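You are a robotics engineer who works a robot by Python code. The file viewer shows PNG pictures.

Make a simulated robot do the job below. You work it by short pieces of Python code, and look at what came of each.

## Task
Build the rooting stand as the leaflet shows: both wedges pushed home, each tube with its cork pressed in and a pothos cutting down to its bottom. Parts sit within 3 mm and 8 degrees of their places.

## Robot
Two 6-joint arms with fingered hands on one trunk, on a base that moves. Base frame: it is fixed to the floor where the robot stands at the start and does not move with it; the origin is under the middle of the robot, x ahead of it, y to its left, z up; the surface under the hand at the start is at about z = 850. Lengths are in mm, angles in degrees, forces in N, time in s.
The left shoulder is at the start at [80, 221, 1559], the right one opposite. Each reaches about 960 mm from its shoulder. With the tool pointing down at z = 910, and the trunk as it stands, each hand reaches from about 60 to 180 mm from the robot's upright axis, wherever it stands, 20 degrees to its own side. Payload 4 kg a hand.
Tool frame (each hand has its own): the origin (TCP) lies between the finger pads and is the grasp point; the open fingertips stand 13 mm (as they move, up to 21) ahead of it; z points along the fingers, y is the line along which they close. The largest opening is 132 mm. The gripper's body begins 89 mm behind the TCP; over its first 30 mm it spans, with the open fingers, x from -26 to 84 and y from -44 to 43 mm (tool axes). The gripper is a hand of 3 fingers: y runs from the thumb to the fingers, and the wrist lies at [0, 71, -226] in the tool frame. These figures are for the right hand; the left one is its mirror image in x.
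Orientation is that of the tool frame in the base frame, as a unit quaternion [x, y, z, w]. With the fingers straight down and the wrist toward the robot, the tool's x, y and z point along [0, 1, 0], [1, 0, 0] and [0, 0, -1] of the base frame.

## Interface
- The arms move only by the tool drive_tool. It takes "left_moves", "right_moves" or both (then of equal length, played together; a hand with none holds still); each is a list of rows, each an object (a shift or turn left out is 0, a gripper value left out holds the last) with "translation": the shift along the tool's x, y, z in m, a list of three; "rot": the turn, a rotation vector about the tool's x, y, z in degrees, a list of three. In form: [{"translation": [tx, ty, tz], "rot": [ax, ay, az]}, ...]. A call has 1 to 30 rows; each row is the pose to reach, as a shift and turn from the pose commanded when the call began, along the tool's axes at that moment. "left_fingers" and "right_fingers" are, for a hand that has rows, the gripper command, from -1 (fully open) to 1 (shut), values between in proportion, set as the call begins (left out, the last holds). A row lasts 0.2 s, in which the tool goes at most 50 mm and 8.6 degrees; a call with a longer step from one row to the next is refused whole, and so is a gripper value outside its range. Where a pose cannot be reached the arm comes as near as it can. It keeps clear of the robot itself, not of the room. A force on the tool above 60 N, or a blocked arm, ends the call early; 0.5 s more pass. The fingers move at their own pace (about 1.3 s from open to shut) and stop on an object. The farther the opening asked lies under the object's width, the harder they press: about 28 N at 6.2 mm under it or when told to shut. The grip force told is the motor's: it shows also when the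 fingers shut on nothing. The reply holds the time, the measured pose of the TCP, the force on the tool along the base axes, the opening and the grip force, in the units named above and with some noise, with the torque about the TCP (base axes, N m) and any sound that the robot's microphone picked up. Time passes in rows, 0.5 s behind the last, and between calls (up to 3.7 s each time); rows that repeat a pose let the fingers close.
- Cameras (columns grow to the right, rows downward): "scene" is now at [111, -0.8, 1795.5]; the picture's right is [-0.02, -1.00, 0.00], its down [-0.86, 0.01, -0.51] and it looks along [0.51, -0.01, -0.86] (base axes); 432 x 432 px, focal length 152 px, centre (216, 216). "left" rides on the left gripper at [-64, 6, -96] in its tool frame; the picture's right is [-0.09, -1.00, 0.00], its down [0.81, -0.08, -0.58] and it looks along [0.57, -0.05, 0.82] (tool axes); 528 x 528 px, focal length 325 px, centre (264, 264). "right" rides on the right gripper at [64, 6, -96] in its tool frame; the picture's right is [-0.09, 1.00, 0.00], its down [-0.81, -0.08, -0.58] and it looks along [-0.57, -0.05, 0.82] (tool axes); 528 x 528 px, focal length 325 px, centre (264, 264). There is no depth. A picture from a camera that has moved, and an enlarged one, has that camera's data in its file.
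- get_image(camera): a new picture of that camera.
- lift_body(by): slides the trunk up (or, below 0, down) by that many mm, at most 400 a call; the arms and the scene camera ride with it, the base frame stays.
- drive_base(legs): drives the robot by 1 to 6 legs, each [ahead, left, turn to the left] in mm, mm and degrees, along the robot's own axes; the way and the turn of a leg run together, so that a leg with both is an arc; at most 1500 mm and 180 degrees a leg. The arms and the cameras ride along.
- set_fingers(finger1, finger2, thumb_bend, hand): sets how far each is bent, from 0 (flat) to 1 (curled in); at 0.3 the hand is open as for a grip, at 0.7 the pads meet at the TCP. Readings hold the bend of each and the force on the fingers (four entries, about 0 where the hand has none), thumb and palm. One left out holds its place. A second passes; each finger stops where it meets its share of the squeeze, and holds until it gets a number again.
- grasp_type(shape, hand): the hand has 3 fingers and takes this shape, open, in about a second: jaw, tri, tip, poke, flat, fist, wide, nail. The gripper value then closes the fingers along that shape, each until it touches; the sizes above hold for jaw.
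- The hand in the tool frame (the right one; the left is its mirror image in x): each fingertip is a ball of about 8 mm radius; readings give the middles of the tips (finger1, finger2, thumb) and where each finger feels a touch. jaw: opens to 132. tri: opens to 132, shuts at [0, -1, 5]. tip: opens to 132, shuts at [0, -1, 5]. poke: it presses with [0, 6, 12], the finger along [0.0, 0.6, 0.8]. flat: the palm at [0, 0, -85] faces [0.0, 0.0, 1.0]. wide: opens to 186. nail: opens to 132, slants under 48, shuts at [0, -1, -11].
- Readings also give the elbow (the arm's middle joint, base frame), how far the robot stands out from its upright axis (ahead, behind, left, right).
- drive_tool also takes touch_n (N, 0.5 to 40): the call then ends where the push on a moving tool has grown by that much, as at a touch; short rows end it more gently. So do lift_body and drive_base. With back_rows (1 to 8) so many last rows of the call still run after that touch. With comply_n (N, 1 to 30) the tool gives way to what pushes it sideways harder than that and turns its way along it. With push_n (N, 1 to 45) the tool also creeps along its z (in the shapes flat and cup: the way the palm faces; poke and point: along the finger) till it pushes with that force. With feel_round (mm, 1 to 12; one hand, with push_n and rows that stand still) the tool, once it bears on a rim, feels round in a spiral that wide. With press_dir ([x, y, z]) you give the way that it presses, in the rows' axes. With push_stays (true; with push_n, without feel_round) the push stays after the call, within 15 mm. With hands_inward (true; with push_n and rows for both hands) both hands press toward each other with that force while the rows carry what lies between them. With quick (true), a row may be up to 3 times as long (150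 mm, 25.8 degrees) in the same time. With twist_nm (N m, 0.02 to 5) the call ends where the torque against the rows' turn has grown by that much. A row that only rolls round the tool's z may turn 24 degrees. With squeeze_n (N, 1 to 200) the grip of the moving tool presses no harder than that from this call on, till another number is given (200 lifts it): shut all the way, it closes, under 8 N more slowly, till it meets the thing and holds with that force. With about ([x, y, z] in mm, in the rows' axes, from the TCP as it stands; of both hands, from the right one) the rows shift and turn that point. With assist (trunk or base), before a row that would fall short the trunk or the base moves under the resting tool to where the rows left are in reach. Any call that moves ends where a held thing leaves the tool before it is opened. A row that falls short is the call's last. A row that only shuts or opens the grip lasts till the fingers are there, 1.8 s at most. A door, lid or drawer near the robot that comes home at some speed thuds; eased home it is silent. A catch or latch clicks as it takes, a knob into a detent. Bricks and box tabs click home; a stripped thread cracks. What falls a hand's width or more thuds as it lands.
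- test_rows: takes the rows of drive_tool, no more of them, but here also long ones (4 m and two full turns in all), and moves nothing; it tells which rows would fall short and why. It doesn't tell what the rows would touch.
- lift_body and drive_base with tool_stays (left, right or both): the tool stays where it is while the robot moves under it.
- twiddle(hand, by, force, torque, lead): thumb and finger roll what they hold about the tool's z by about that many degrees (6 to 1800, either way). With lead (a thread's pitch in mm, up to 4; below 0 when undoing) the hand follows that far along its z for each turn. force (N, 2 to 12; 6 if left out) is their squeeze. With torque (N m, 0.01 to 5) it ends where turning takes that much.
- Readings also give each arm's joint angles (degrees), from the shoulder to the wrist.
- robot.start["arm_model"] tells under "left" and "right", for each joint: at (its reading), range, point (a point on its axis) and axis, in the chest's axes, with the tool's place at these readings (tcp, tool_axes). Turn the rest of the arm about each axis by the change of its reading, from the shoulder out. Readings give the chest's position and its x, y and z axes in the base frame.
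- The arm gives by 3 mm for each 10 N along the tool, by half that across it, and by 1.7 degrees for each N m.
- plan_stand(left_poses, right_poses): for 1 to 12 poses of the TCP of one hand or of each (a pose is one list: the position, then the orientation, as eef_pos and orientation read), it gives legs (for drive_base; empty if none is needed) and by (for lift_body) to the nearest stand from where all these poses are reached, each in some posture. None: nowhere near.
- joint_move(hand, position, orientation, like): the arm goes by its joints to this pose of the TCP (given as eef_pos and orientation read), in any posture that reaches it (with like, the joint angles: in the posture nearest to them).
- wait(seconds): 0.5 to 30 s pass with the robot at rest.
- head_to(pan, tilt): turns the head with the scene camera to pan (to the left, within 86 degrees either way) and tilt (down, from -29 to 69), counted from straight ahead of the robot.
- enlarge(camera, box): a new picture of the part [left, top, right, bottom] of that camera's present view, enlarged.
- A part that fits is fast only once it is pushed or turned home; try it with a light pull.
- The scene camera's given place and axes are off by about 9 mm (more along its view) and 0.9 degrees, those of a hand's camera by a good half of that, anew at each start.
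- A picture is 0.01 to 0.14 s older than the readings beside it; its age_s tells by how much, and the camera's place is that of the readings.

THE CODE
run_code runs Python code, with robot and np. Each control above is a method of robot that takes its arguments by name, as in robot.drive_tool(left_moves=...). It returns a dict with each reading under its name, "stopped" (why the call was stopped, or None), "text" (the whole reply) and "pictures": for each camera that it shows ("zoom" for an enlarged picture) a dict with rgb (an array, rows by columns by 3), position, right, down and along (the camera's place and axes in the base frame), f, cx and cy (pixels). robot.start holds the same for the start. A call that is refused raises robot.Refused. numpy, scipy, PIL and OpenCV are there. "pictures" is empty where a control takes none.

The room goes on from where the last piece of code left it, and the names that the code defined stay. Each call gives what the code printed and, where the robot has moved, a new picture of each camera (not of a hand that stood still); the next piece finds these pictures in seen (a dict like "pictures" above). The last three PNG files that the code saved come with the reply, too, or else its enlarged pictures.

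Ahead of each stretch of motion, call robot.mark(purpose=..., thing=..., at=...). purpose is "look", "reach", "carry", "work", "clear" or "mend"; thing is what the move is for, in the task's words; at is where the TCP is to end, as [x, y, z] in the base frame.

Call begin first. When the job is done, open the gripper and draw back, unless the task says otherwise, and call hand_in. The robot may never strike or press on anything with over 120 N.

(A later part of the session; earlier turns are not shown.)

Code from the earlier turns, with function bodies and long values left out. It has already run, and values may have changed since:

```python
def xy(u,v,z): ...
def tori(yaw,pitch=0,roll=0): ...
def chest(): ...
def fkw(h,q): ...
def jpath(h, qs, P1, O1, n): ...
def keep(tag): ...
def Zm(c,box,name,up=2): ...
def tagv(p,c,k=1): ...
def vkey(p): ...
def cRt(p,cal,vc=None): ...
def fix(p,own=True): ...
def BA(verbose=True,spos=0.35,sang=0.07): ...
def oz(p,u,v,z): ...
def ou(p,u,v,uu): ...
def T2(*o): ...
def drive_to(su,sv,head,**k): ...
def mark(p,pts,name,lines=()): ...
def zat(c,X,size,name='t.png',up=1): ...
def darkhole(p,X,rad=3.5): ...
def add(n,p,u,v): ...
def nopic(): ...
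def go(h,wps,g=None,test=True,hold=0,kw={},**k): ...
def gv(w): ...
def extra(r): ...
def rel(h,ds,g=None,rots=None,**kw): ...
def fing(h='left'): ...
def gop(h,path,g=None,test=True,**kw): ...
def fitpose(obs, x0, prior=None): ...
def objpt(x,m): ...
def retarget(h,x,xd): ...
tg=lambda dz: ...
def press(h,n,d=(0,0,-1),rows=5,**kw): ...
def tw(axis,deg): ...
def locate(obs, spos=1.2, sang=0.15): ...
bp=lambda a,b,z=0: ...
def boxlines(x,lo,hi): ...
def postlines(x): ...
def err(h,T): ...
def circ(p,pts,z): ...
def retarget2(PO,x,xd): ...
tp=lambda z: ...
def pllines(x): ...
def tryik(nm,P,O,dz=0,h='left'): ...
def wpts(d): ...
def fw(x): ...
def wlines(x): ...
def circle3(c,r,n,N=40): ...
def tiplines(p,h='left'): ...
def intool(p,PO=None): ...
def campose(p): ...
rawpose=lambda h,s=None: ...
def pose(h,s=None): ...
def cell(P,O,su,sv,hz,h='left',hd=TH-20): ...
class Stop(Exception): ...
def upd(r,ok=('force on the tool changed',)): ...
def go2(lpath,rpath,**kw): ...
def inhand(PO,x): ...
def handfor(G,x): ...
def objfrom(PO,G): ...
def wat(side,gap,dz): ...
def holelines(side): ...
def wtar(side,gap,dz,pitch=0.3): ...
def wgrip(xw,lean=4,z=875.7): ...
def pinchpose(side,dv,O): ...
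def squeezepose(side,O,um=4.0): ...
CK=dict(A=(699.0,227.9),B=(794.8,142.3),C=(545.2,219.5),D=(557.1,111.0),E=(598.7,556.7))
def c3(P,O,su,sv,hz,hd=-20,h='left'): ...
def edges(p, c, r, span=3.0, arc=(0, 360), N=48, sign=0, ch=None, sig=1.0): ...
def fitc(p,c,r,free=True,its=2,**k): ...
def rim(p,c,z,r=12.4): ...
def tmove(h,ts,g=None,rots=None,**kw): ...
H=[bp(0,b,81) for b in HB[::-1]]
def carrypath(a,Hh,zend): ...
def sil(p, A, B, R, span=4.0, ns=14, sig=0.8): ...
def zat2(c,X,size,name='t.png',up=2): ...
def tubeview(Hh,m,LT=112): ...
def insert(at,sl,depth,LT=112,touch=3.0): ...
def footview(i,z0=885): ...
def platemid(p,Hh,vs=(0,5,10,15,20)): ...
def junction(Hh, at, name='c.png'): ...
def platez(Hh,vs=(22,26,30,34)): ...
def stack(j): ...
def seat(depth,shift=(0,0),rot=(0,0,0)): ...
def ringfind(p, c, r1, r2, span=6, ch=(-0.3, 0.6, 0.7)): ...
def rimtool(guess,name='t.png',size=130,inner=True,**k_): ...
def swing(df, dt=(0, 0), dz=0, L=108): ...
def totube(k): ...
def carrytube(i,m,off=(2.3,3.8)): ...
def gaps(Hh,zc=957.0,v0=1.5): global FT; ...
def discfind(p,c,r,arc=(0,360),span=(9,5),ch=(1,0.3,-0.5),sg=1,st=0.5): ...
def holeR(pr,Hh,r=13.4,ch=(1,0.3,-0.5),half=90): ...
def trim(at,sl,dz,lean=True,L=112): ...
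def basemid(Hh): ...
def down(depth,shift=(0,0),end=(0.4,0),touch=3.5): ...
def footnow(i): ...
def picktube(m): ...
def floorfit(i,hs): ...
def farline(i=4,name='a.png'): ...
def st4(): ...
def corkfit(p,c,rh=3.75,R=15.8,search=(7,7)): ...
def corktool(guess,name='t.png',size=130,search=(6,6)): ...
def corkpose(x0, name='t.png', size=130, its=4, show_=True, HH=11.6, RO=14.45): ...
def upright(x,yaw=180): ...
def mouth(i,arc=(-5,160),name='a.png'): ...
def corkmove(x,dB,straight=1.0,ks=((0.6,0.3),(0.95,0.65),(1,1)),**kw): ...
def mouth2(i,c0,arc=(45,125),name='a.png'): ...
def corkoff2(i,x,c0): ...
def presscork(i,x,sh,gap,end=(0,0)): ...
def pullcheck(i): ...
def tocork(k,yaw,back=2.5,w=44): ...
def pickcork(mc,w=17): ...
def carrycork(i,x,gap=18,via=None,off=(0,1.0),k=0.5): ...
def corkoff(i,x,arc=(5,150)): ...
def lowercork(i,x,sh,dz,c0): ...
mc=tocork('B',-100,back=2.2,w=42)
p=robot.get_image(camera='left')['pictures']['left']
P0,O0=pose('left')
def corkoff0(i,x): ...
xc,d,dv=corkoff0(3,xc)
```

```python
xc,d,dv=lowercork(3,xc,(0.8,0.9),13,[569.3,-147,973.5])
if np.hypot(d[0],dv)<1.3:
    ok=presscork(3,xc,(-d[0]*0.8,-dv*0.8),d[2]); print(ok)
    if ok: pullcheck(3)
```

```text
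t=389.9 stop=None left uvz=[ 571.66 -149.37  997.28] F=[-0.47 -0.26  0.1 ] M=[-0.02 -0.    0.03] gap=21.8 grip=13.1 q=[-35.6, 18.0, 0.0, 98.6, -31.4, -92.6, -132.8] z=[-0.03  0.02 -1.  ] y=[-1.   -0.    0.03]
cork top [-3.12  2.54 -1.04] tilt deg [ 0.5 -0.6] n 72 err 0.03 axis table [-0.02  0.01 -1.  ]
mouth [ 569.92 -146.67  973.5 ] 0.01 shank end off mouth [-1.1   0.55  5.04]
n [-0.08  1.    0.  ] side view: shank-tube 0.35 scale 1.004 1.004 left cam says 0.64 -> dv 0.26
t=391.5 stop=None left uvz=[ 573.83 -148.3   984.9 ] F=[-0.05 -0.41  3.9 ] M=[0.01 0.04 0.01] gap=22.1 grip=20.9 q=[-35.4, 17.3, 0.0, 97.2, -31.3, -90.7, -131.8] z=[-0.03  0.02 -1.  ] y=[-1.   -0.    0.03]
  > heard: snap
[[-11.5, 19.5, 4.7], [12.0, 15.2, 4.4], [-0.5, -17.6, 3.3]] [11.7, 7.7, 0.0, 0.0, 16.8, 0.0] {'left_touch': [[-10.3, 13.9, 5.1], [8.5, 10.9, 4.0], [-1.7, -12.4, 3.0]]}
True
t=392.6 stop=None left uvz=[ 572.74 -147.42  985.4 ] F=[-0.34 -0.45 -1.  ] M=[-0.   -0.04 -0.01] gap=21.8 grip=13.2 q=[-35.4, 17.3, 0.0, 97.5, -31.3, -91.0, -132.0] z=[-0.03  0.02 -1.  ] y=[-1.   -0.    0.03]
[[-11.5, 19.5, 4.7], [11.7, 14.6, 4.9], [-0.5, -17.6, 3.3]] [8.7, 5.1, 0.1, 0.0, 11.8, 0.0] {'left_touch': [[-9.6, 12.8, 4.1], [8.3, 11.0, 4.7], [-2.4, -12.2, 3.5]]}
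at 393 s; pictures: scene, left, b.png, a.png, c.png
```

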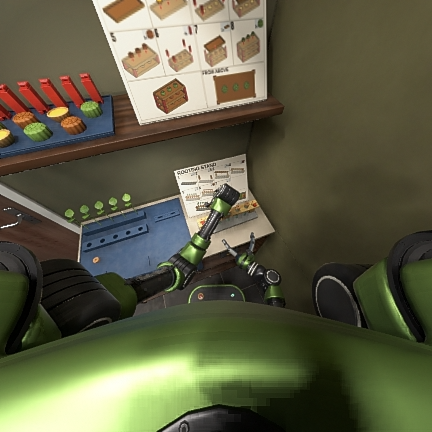

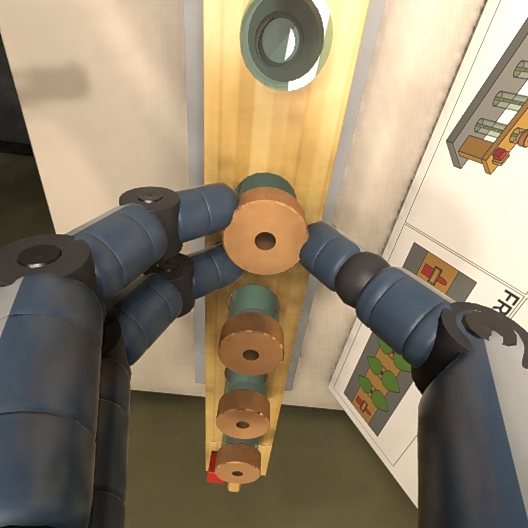

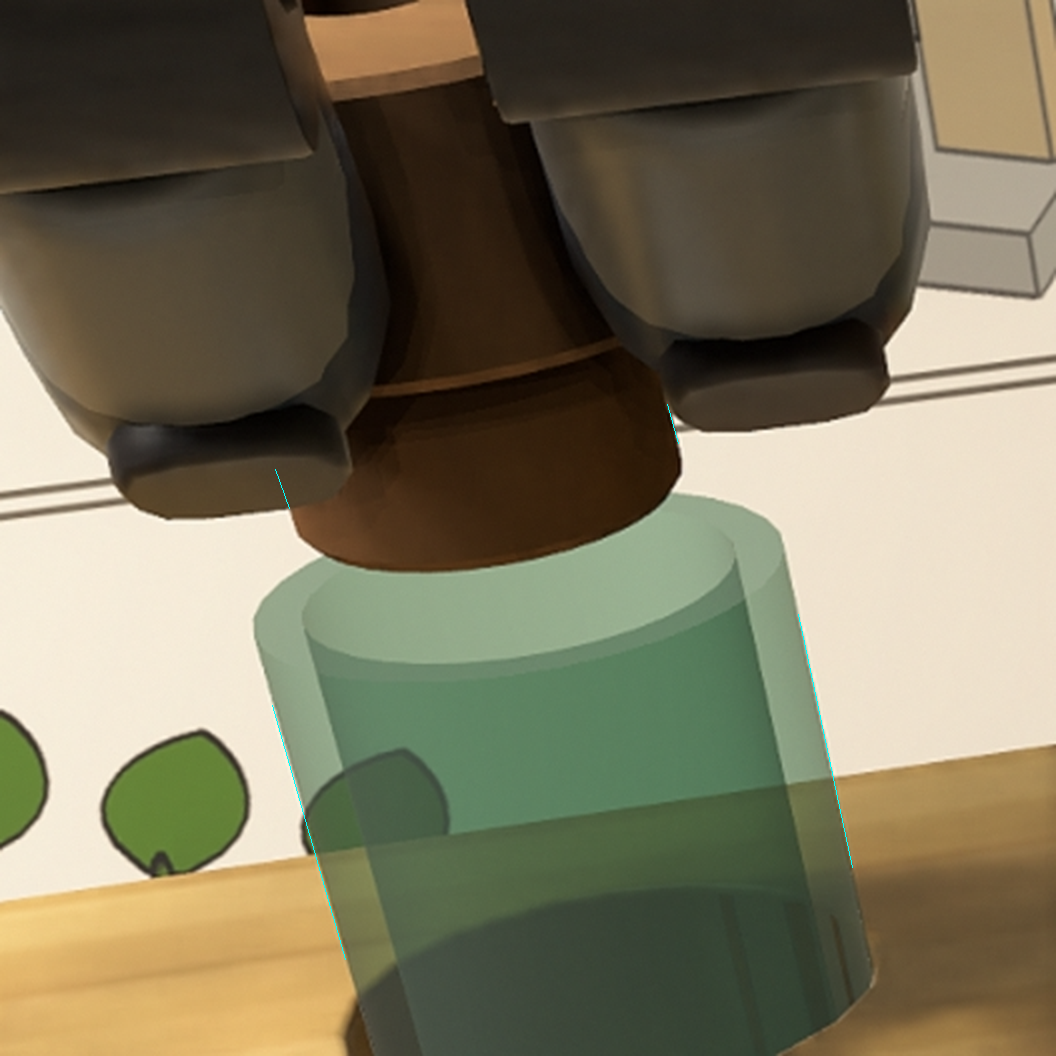

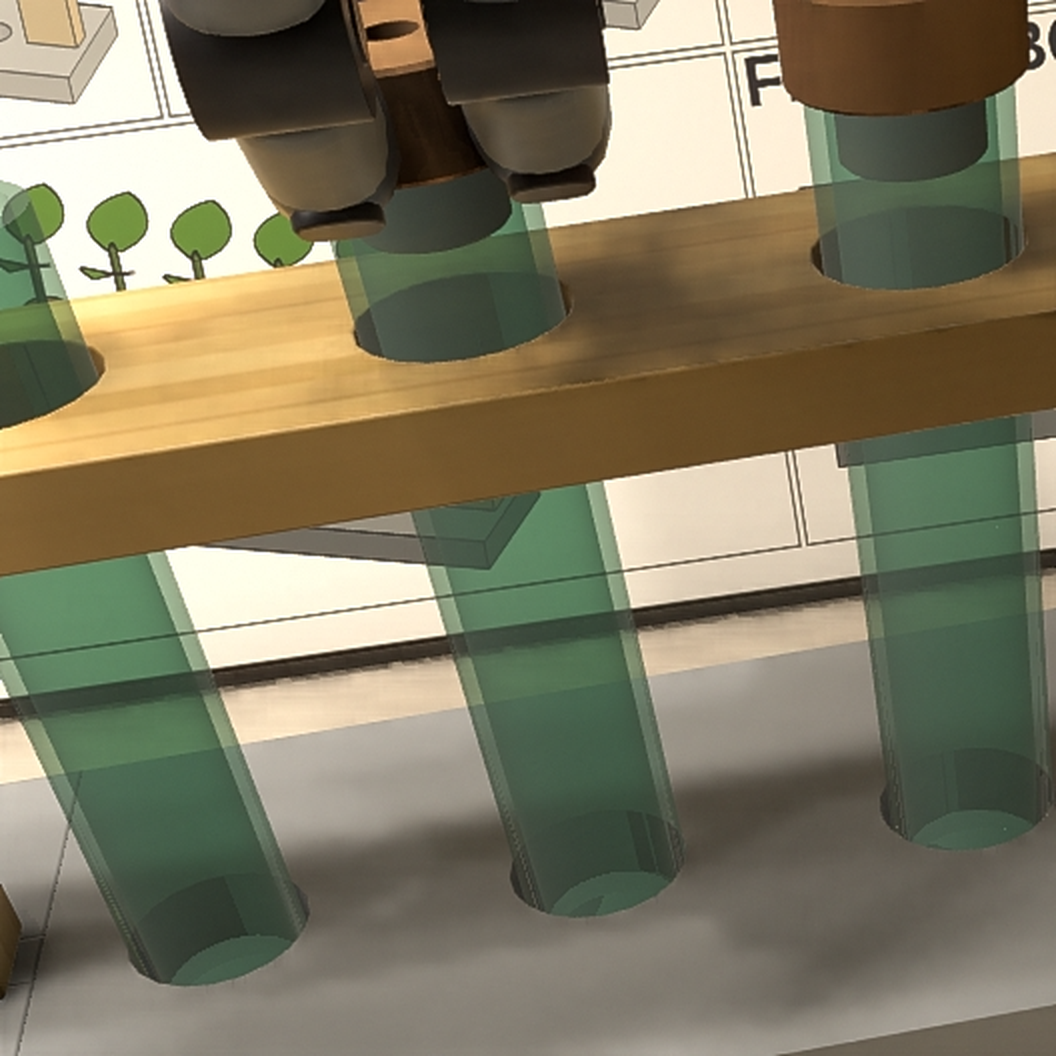

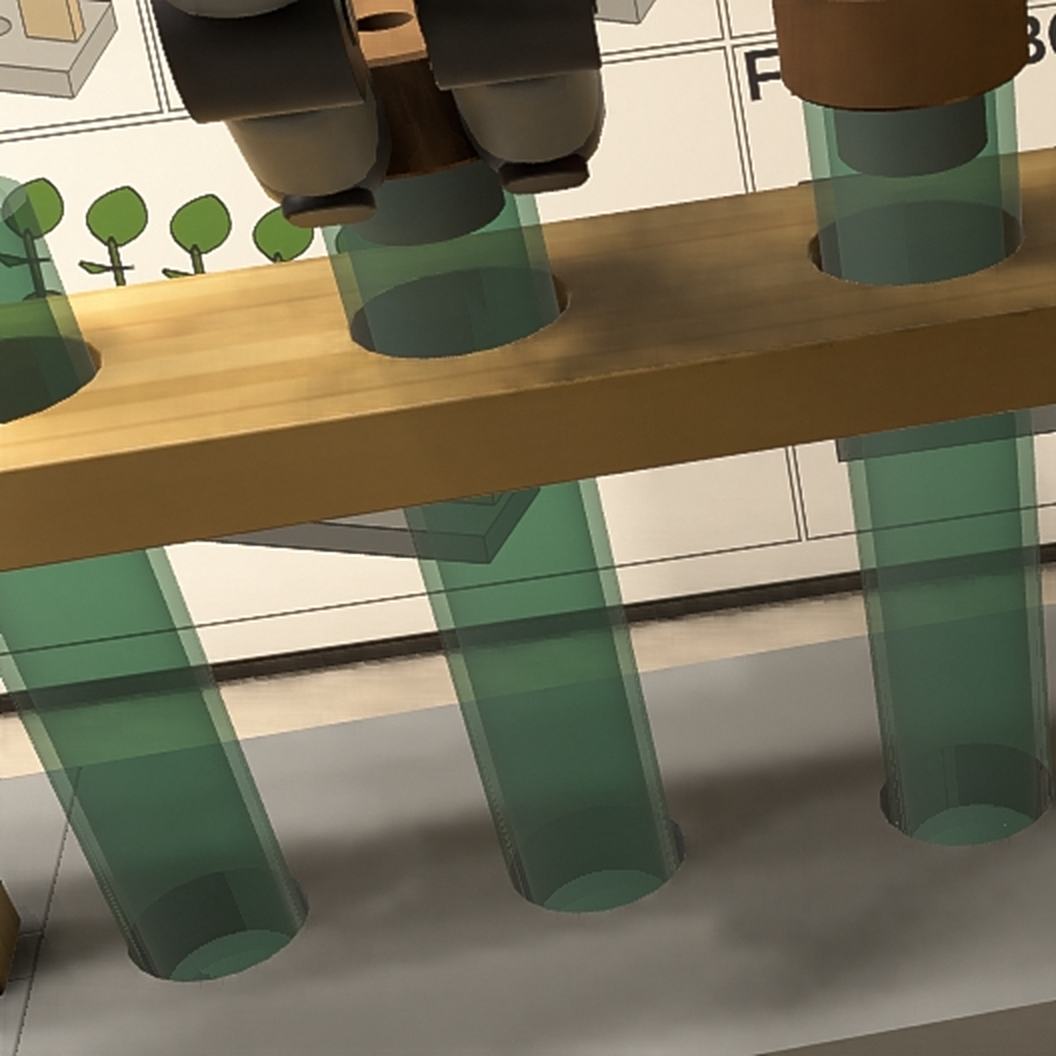

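```python
mc=tocork('E',-112,back=1.5,w=44)
```

```text
t=393.2 stop=None left uvz=[ 572.84 -147.38  985.14] F=[-0.36 -0.35 -1.  ] M=[ 0.    0.   -0.02] gap=21.7 grip=12.7 q=[-35.4, 17.3, 0.0, 97.4, -31.2, -90.9, -132.0] z=[-0.03  0.01 -1.  ] y=[-1.   -0.    0.03]
t=394.5 stop=None left uvz=[ 574.12 -147.1   984.57] F=[ 0.67  0.29 -0.3 ] M=[ 0.07  0.02 -0.01] gap=44.6 grip=0.1 q=[-35.4, 17.3, 0.0, 97.4, -31.3, -90.9, -132.0] z=[-0.03  0.02 -1.  ] y=[-1.   -0.    0.03]
t=399.8 stop=None left uvz=[601.36 559.12 915.83] F=[0.  0.  0.3] M=[0.01 0.02 0.02] gap=43.4 grip=0.1 q=[57.1, 6.4, 0.0, 99.8, -20.2, -71.6, -148.7] z=[ 0. -0. -1.] y=[-0.38 -0.93  0.  ]
[ 1.3   1.79 34.51] [601.89 556.91 881.33] 0.01
at 400 s; pictures: scene, left, t.png
```

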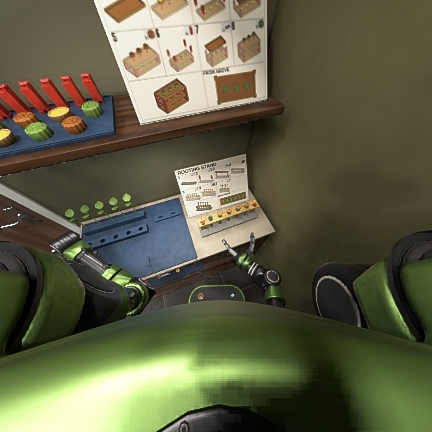

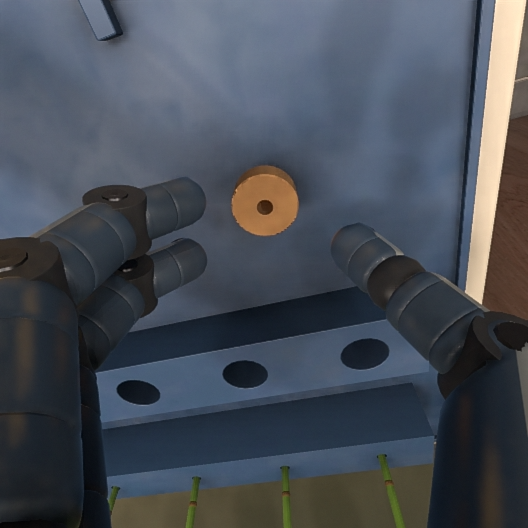

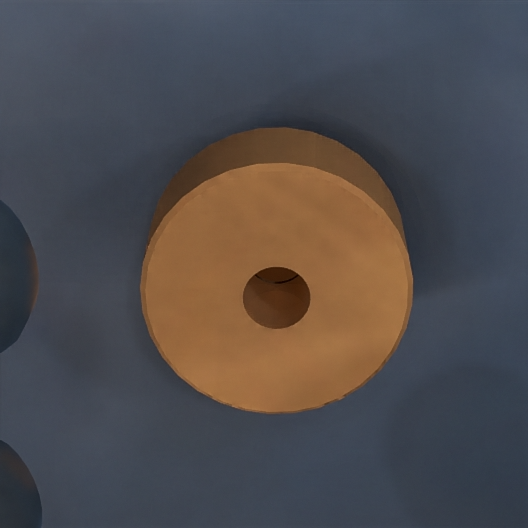

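```python
pF1=zat2('left',xy(795,515,905),120,'a.png',2)
pF1all=robot.get_image(camera='left')['pictures']['left']; pF1all['cam']='left'
for u,v in [(117,487),(197,478),(286,467),(382,456)]: print(oz(pF1all,u,v,898).round(1))
xc=pickcork(mc,w=17.5)
```

```text
[800.6 372.6 898. ]
[802.8 442.7 898. ]
[803.4 514.8 898. ]
[805.3 585.6 898. ]
t=401.1 stop=None left uvz=[600.58 558.38 879.94] F=[ 0.74 -1.01  0.1 ] M=[-0.02 -0.    0.02] gap=43.4 grip=0.1 q=[57.1, 5.7, 0.0, 94.8, -21.1, -66.3, -146.6] z=[-0. -0. -1.] y=[-0.38 -0.93  0.  ]
[ 0.95  1.65 -0.46] [600.84 556.49 880.41] 0.01
t=402.4 stop=None left uvz=[600.42 558.24 879.76] F=[-0.69 -0.9   0.6 ] M=[-0.    0.02  0.01] gap=20.7 grip=11.3 q=[57.1, 5.7, 0.0, 94.8, -21.0, -66.3, -146.5] z=[-0. -0. -1.] y=[-0.38 -0.93  0.  ]
[[-12.0, 16.9, 5.3], [12.0, 19.0, 5.4], [0.1, -18.0, 2.9]] [6.2, 7.6, 0.2, 0.0, 12.5, 0.0] {'left_touch': [[-8.7, 12.0, 4.5], [9.7, 13.7, 4.8], [2.0, -11.5, 4.5]]}
cork top [ 2.11  3.55 -1.79] tilt deg [-0.8 -2.8] n 72 err 0.017 axis table [ 0.    0.05 -1.  ]
at 402 s; pictures: scene, left, a.png, t.png
```

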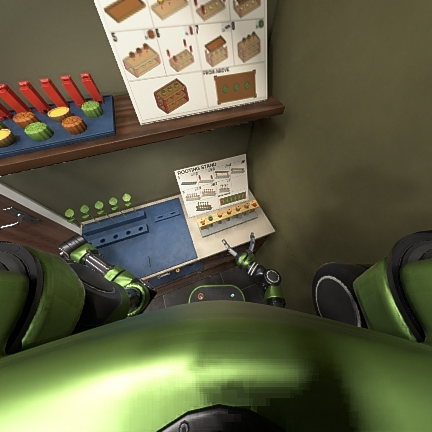

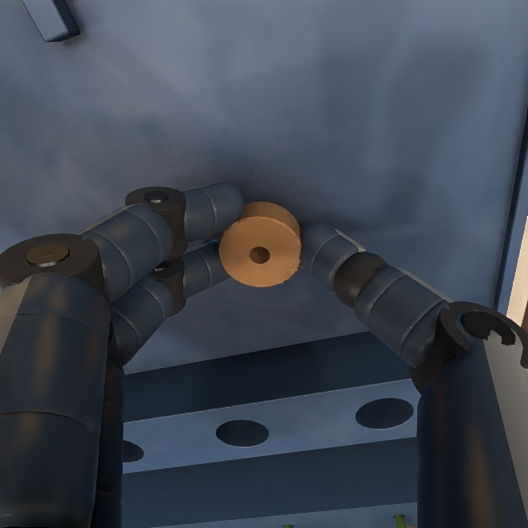

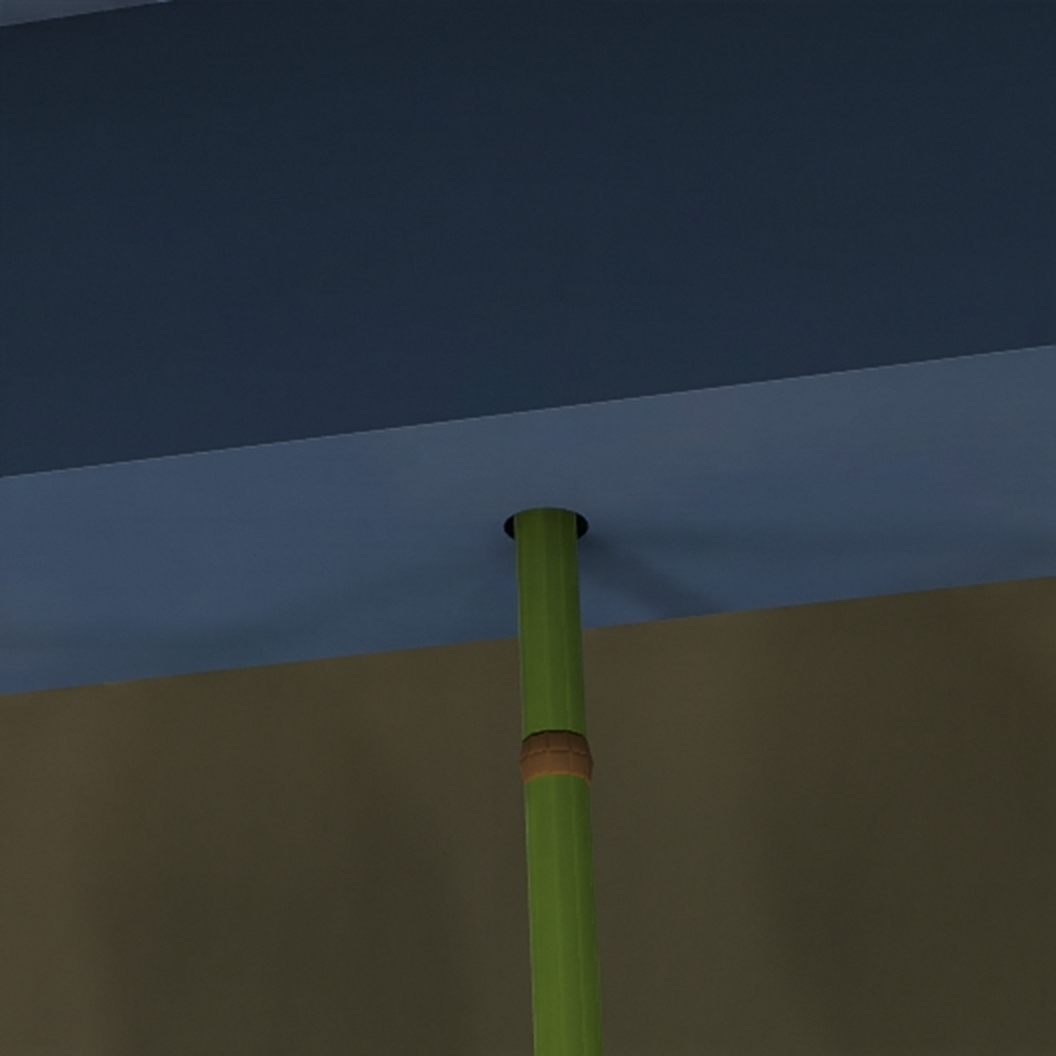

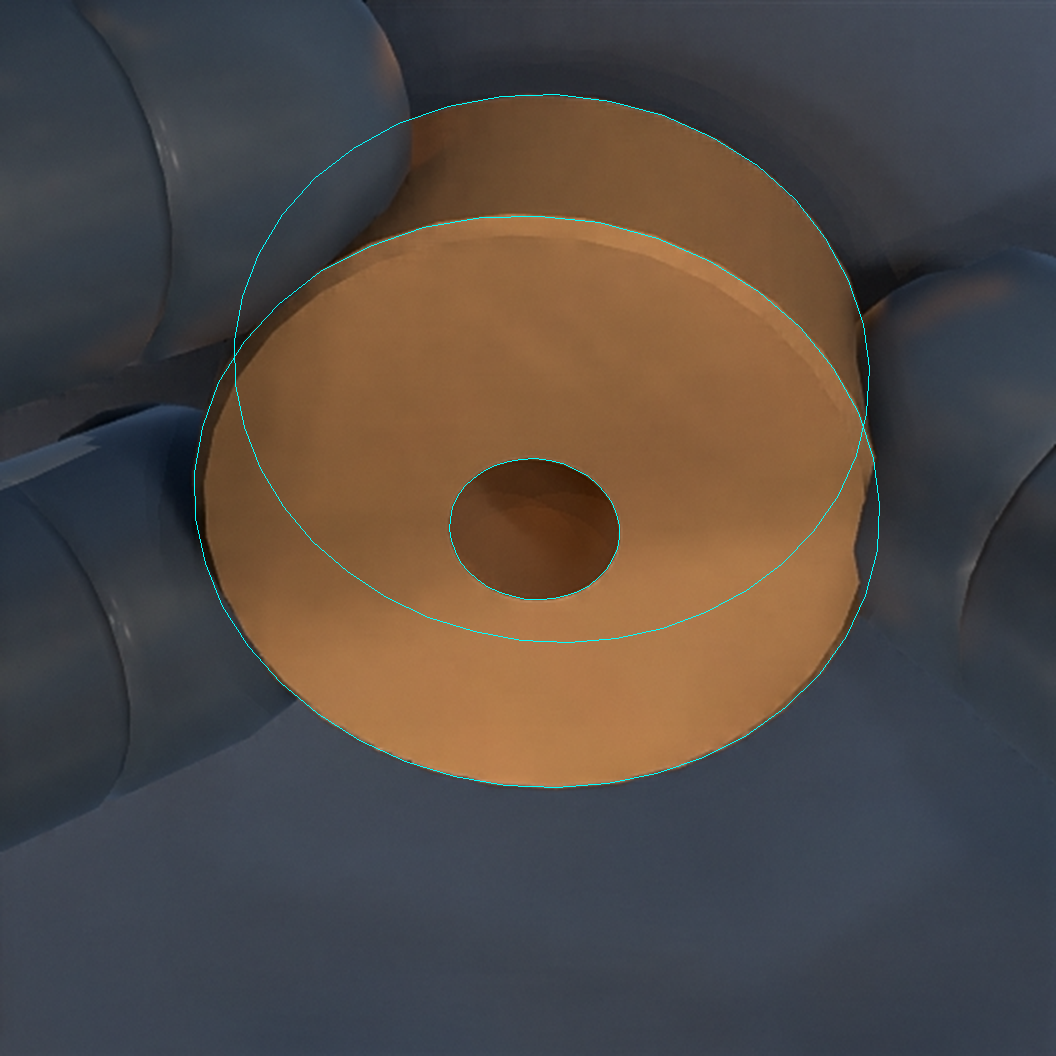

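```python
xc=carrycork(4,xc,via=[(xy(590,400,990),tori(-128))],off=(0,0),k=0.3)
xc,d,dv=corkoff0(4,xc)
```

```text
t=407.8 stop=None left uvz=[ 576.05  -89.4  1010.53] F=[ 0.13  0.52 -1.2 ] M=[-0.02 -0.04 -0.01] gap=20.0 grip=6.6 q=[-30.6, 11.5, 0.0, 110.0, -29.2, -93.3, -138.4] z=[-0.01 -0.   -1.  ] y=[-1.   -0.    0.01]
[[-12.0, 16.9, 5.3], [12.0, 19.0, 5.4], [-1.1, -18.8, 4.0]] [2.6, 3.8, 0.1, 0.1, 5.4, 0.0] {'left_touch': [[-8.2, 11.0, 4.5], [9.0, 12.8, 5.1], [1.9, -12.9, 4.0]]}
cork top [ 2.52  2.4  -1.11] tilt deg [-1.6  0.4] n 71 err 0.031 axis table [-0.02  0.02 -1.  ]
mouth [570.27 -89.84 973.5 ] 0.02 shank end off mouth [ 2.98 -1.62 18.29]
n [-0.3   0.95  0.  ] side view: shank-tube -2.75 scale 0.997 0.989 left cam says -2.44 -> dv -1.94
at 408 s; pictures: scene, left, t.png, a.png, b.png
```

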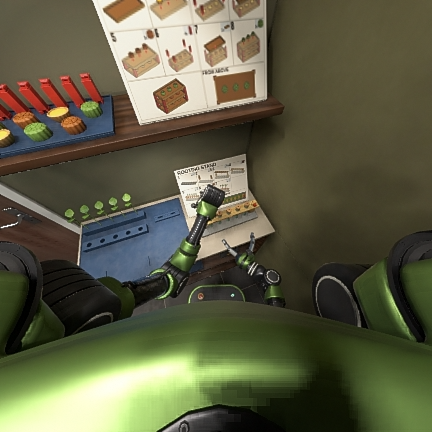

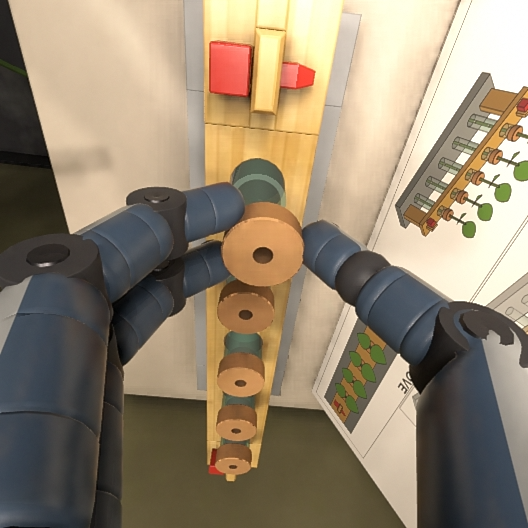

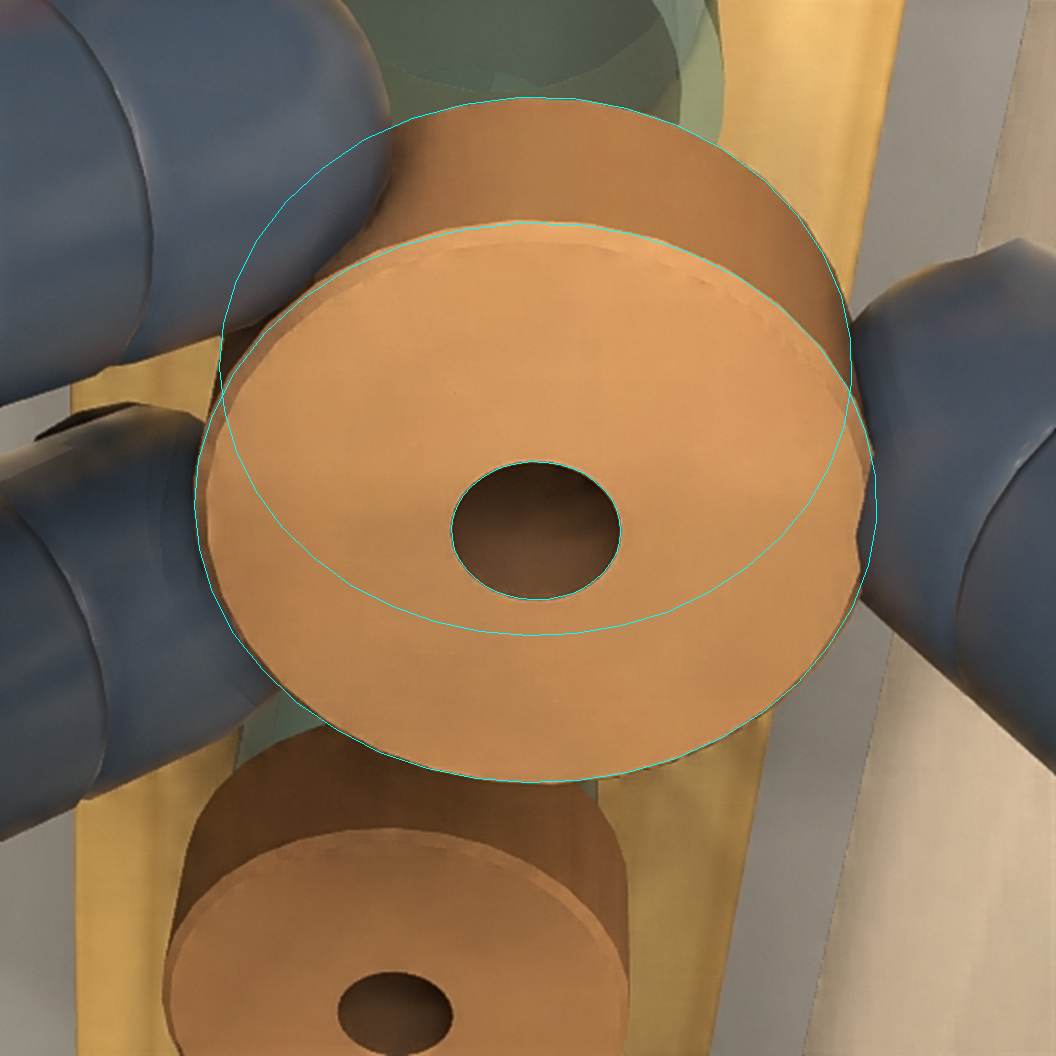

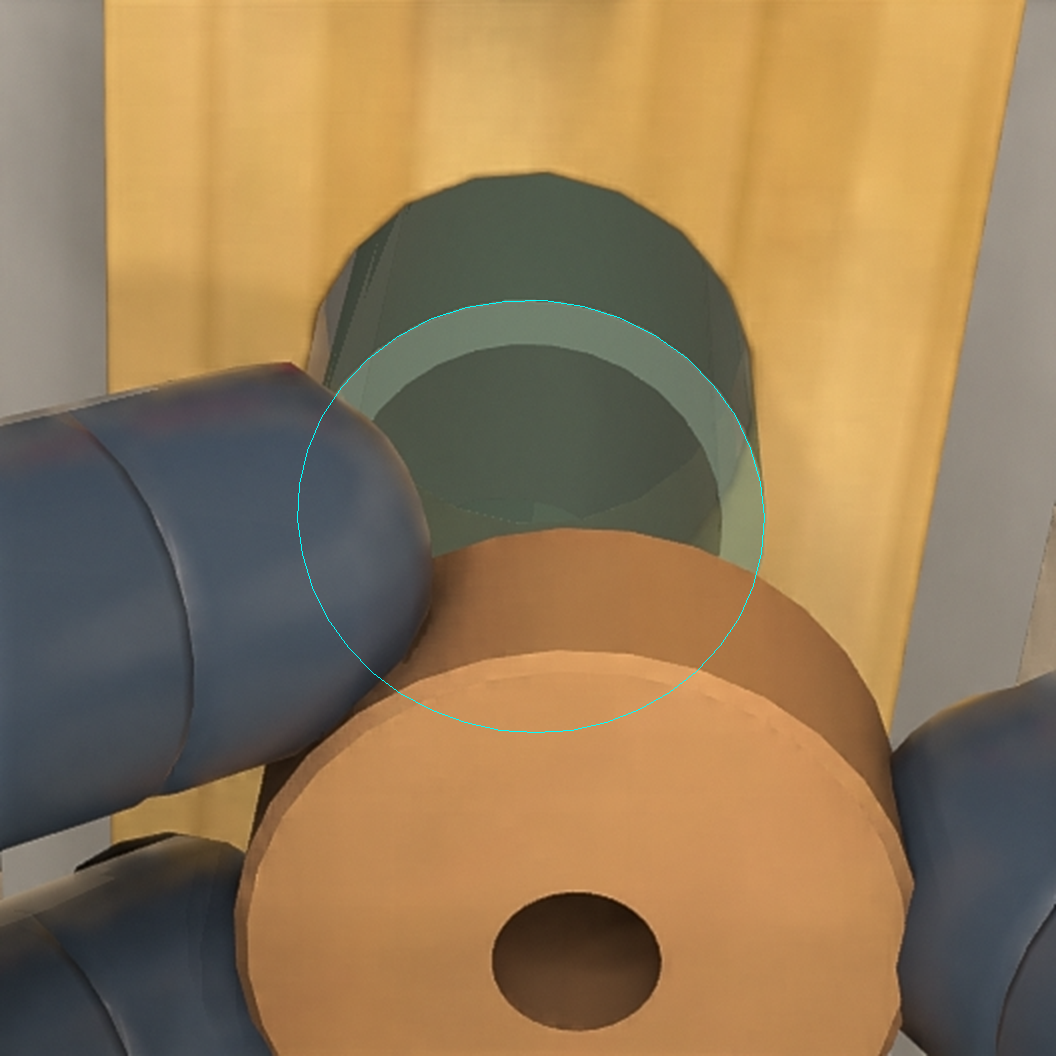

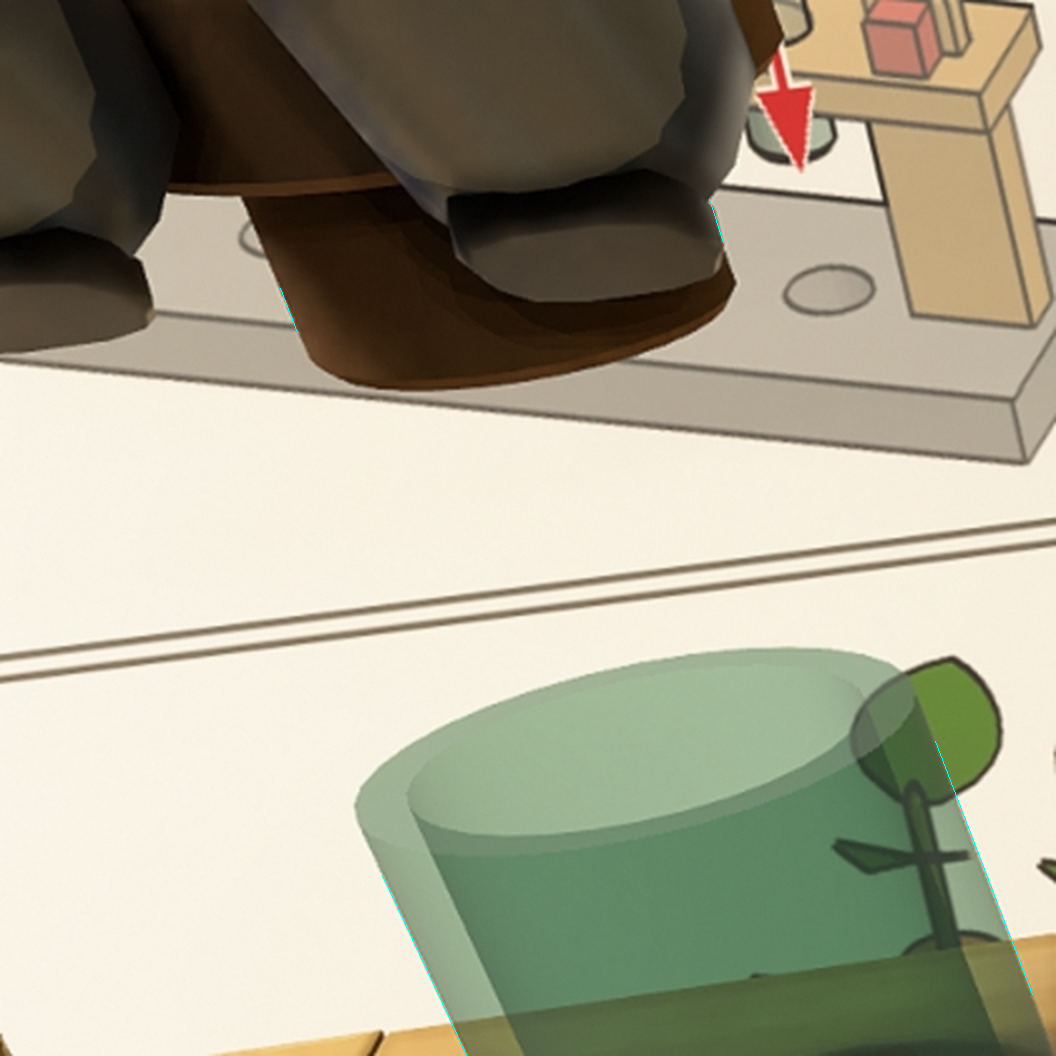

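```python
xc,d,dv=lowercork(4,xc,(-2.8,1.6),13,[570.2,-90,973.5])
if np.hypot(d[0],dv)<1.4 and abs(dv-d[1])<0.9:
    ok=presscork(4,xc,(-d[0]*0.8,-dv*0.8),d[2]); print(ok)
    if ok: pullcheck(4)
```

```text
t=409.0 stop=None left uvz=[571.85 -87.95 997.41] F=[-0.32 -0.65  0.2 ] M=[ 0.01  0.   -0.01] gap=20.2 grip=9.0 q=[-30.9, 10.3, 0.0, 109.4, -29.3, -92.0, -137.4] z=[-0.01 -0.   -1.  ] y=[-1.   -0.    0.01]
cork top [ 2.56  2.45 -1.46] tilt deg [-1.6  0.6] n 71 err 0.024 axis table [-0.02  0.03 -1.  ]
mouth [569.82 -89.29 973.5 ] 0.02 shank end off mouth [-0.89 -0.7   5.52]
n [-0.3   0.95  0.  ] side view: shank-tube -0.35 scale 0.997 0.997 left cam says -0.41 -> dv -0.65
t=410.5 stop=None left uvz=[572.58 -86.08 984.93] F=[-1.28 -0.27  2.2 ] M=[-0.01 -0.   -0.03] gap=20.2 grip=8.5 q=[-30.6, 9.4, 0.0, 108.1, -29.2, -89.8, -136.4] z=[-0.01 -0.   -1.  ] y=[-1.   -0.    0.01]
  > heard: snap
[[-12.0, 16.9, 5.3], [12.0, 19.0, 5.4], [0.4, -18.2, 3.8]] [3.1, 6.0, 0.1, 0.0, 7.8, 0.0] {'left_touch': [[-8.4, 11.9, 5.0], [10.5, 13.0, 5.2], [2.8, -11.7, 4.1]]}
True
t=411.4 stop=None left uvz=[573.05 -84.94 986.43] F=[-0.72  0.11 -0.6 ] M=[0.02 0.03 0.01] gap=20.4 grip=9.3 q=[-30.7, 9.5, 0.0, 108.4, -29.2, -90.4, -136.6] z=[-0.02 -0.   -1.  ] y=[-1.   -0.    0.02]
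[[-12.0, 16.9, 5.3], [12.0, 19.0, 5.4], [0.4, -18.2, 3.8]] [3.2, 5.4, 0.0, 0.0, 7.7, 0.1] {'left_touch': [[-7.9, 11.9, 4.9], [9.5, 14.3, 4.7], [2.4, -12.3, 3.9]]}
at 411 s; pictures: scene, left, b.png, a.png, c.png
```

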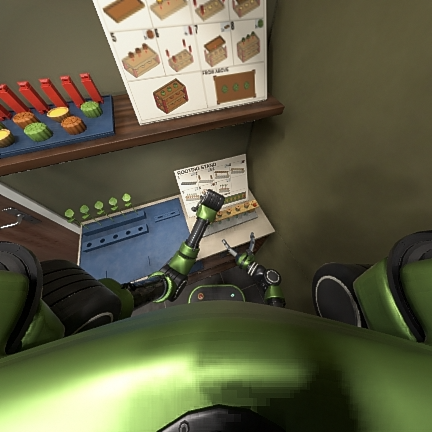

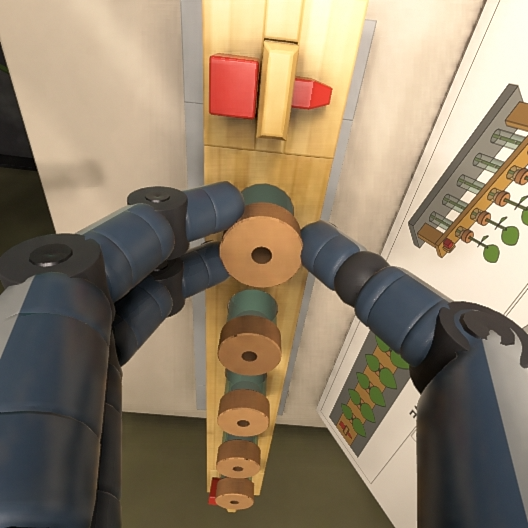

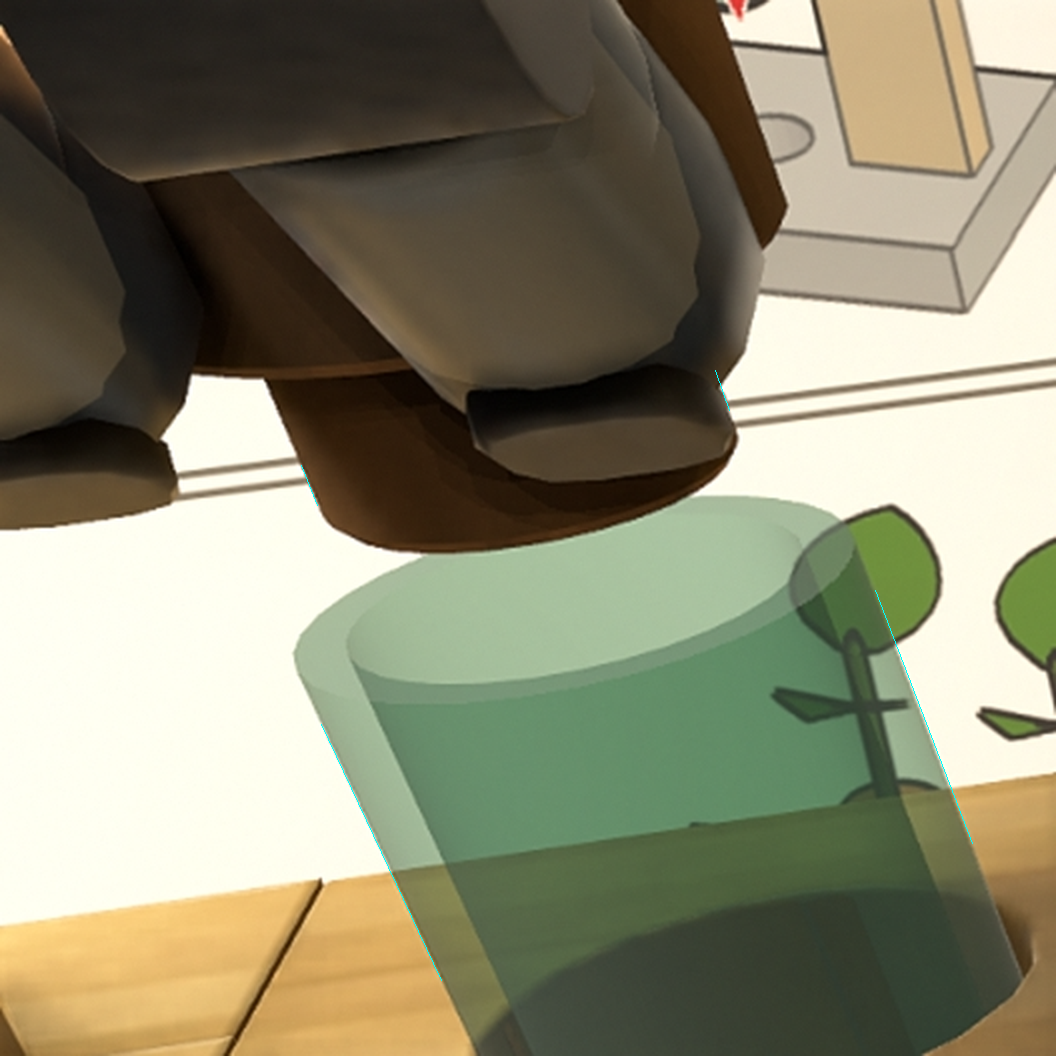

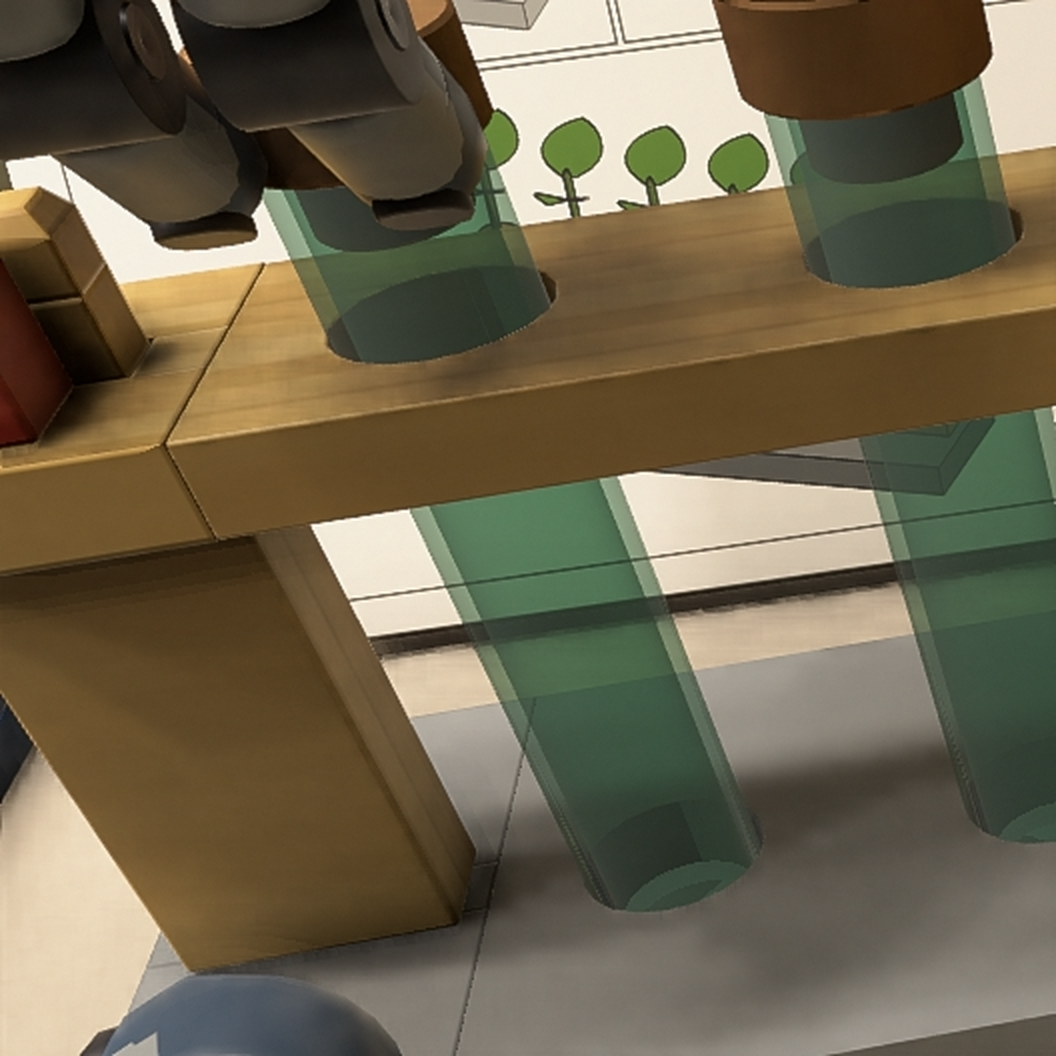

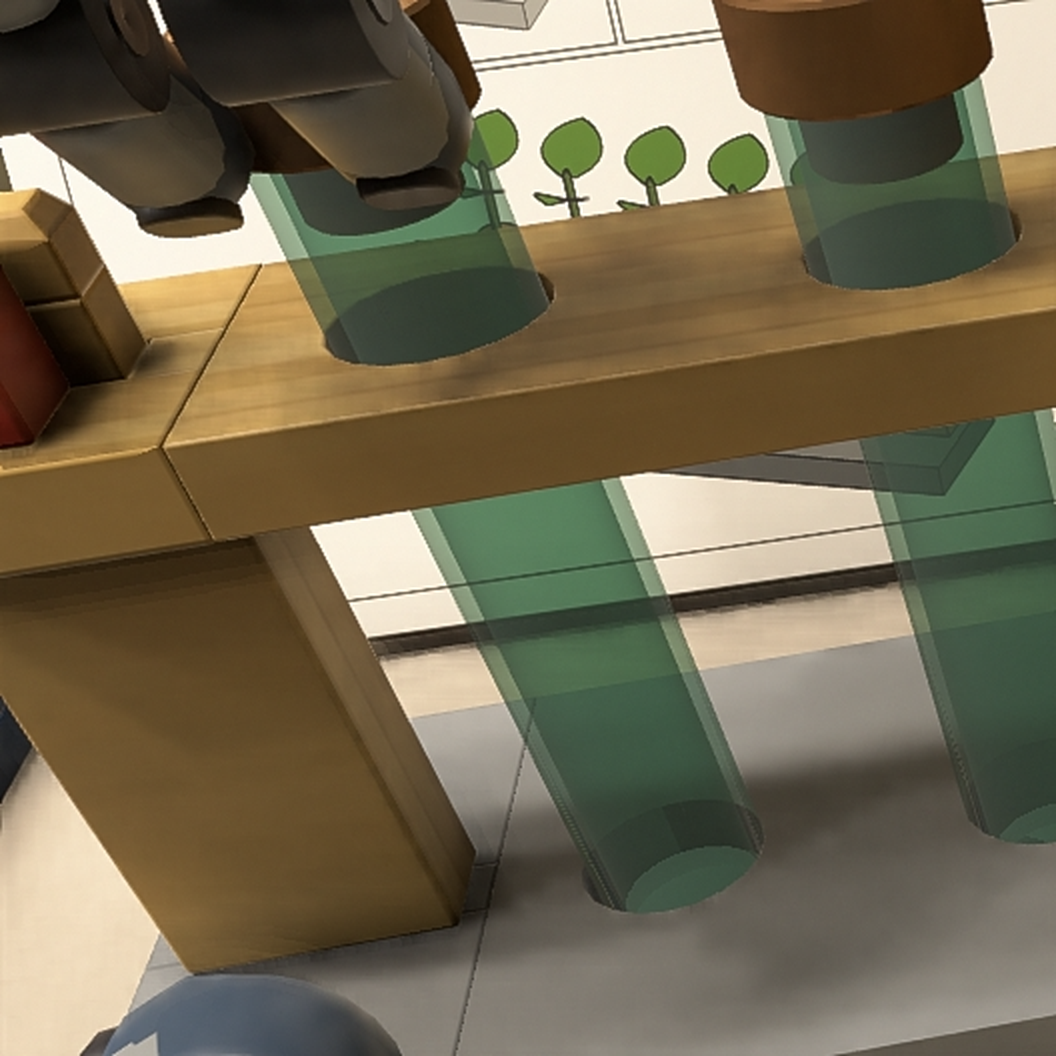

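```python
pS=zat2('scene',xy(795,445,980),100,'a.png',2)
p=Zm('left',[310,290,470,450],'b.png',2)
pS2=zat2('scene',xy(795,340,990),50,'c.png',2)
```

```text
at 411 s; pictures: a.png, b.png, c.png
```

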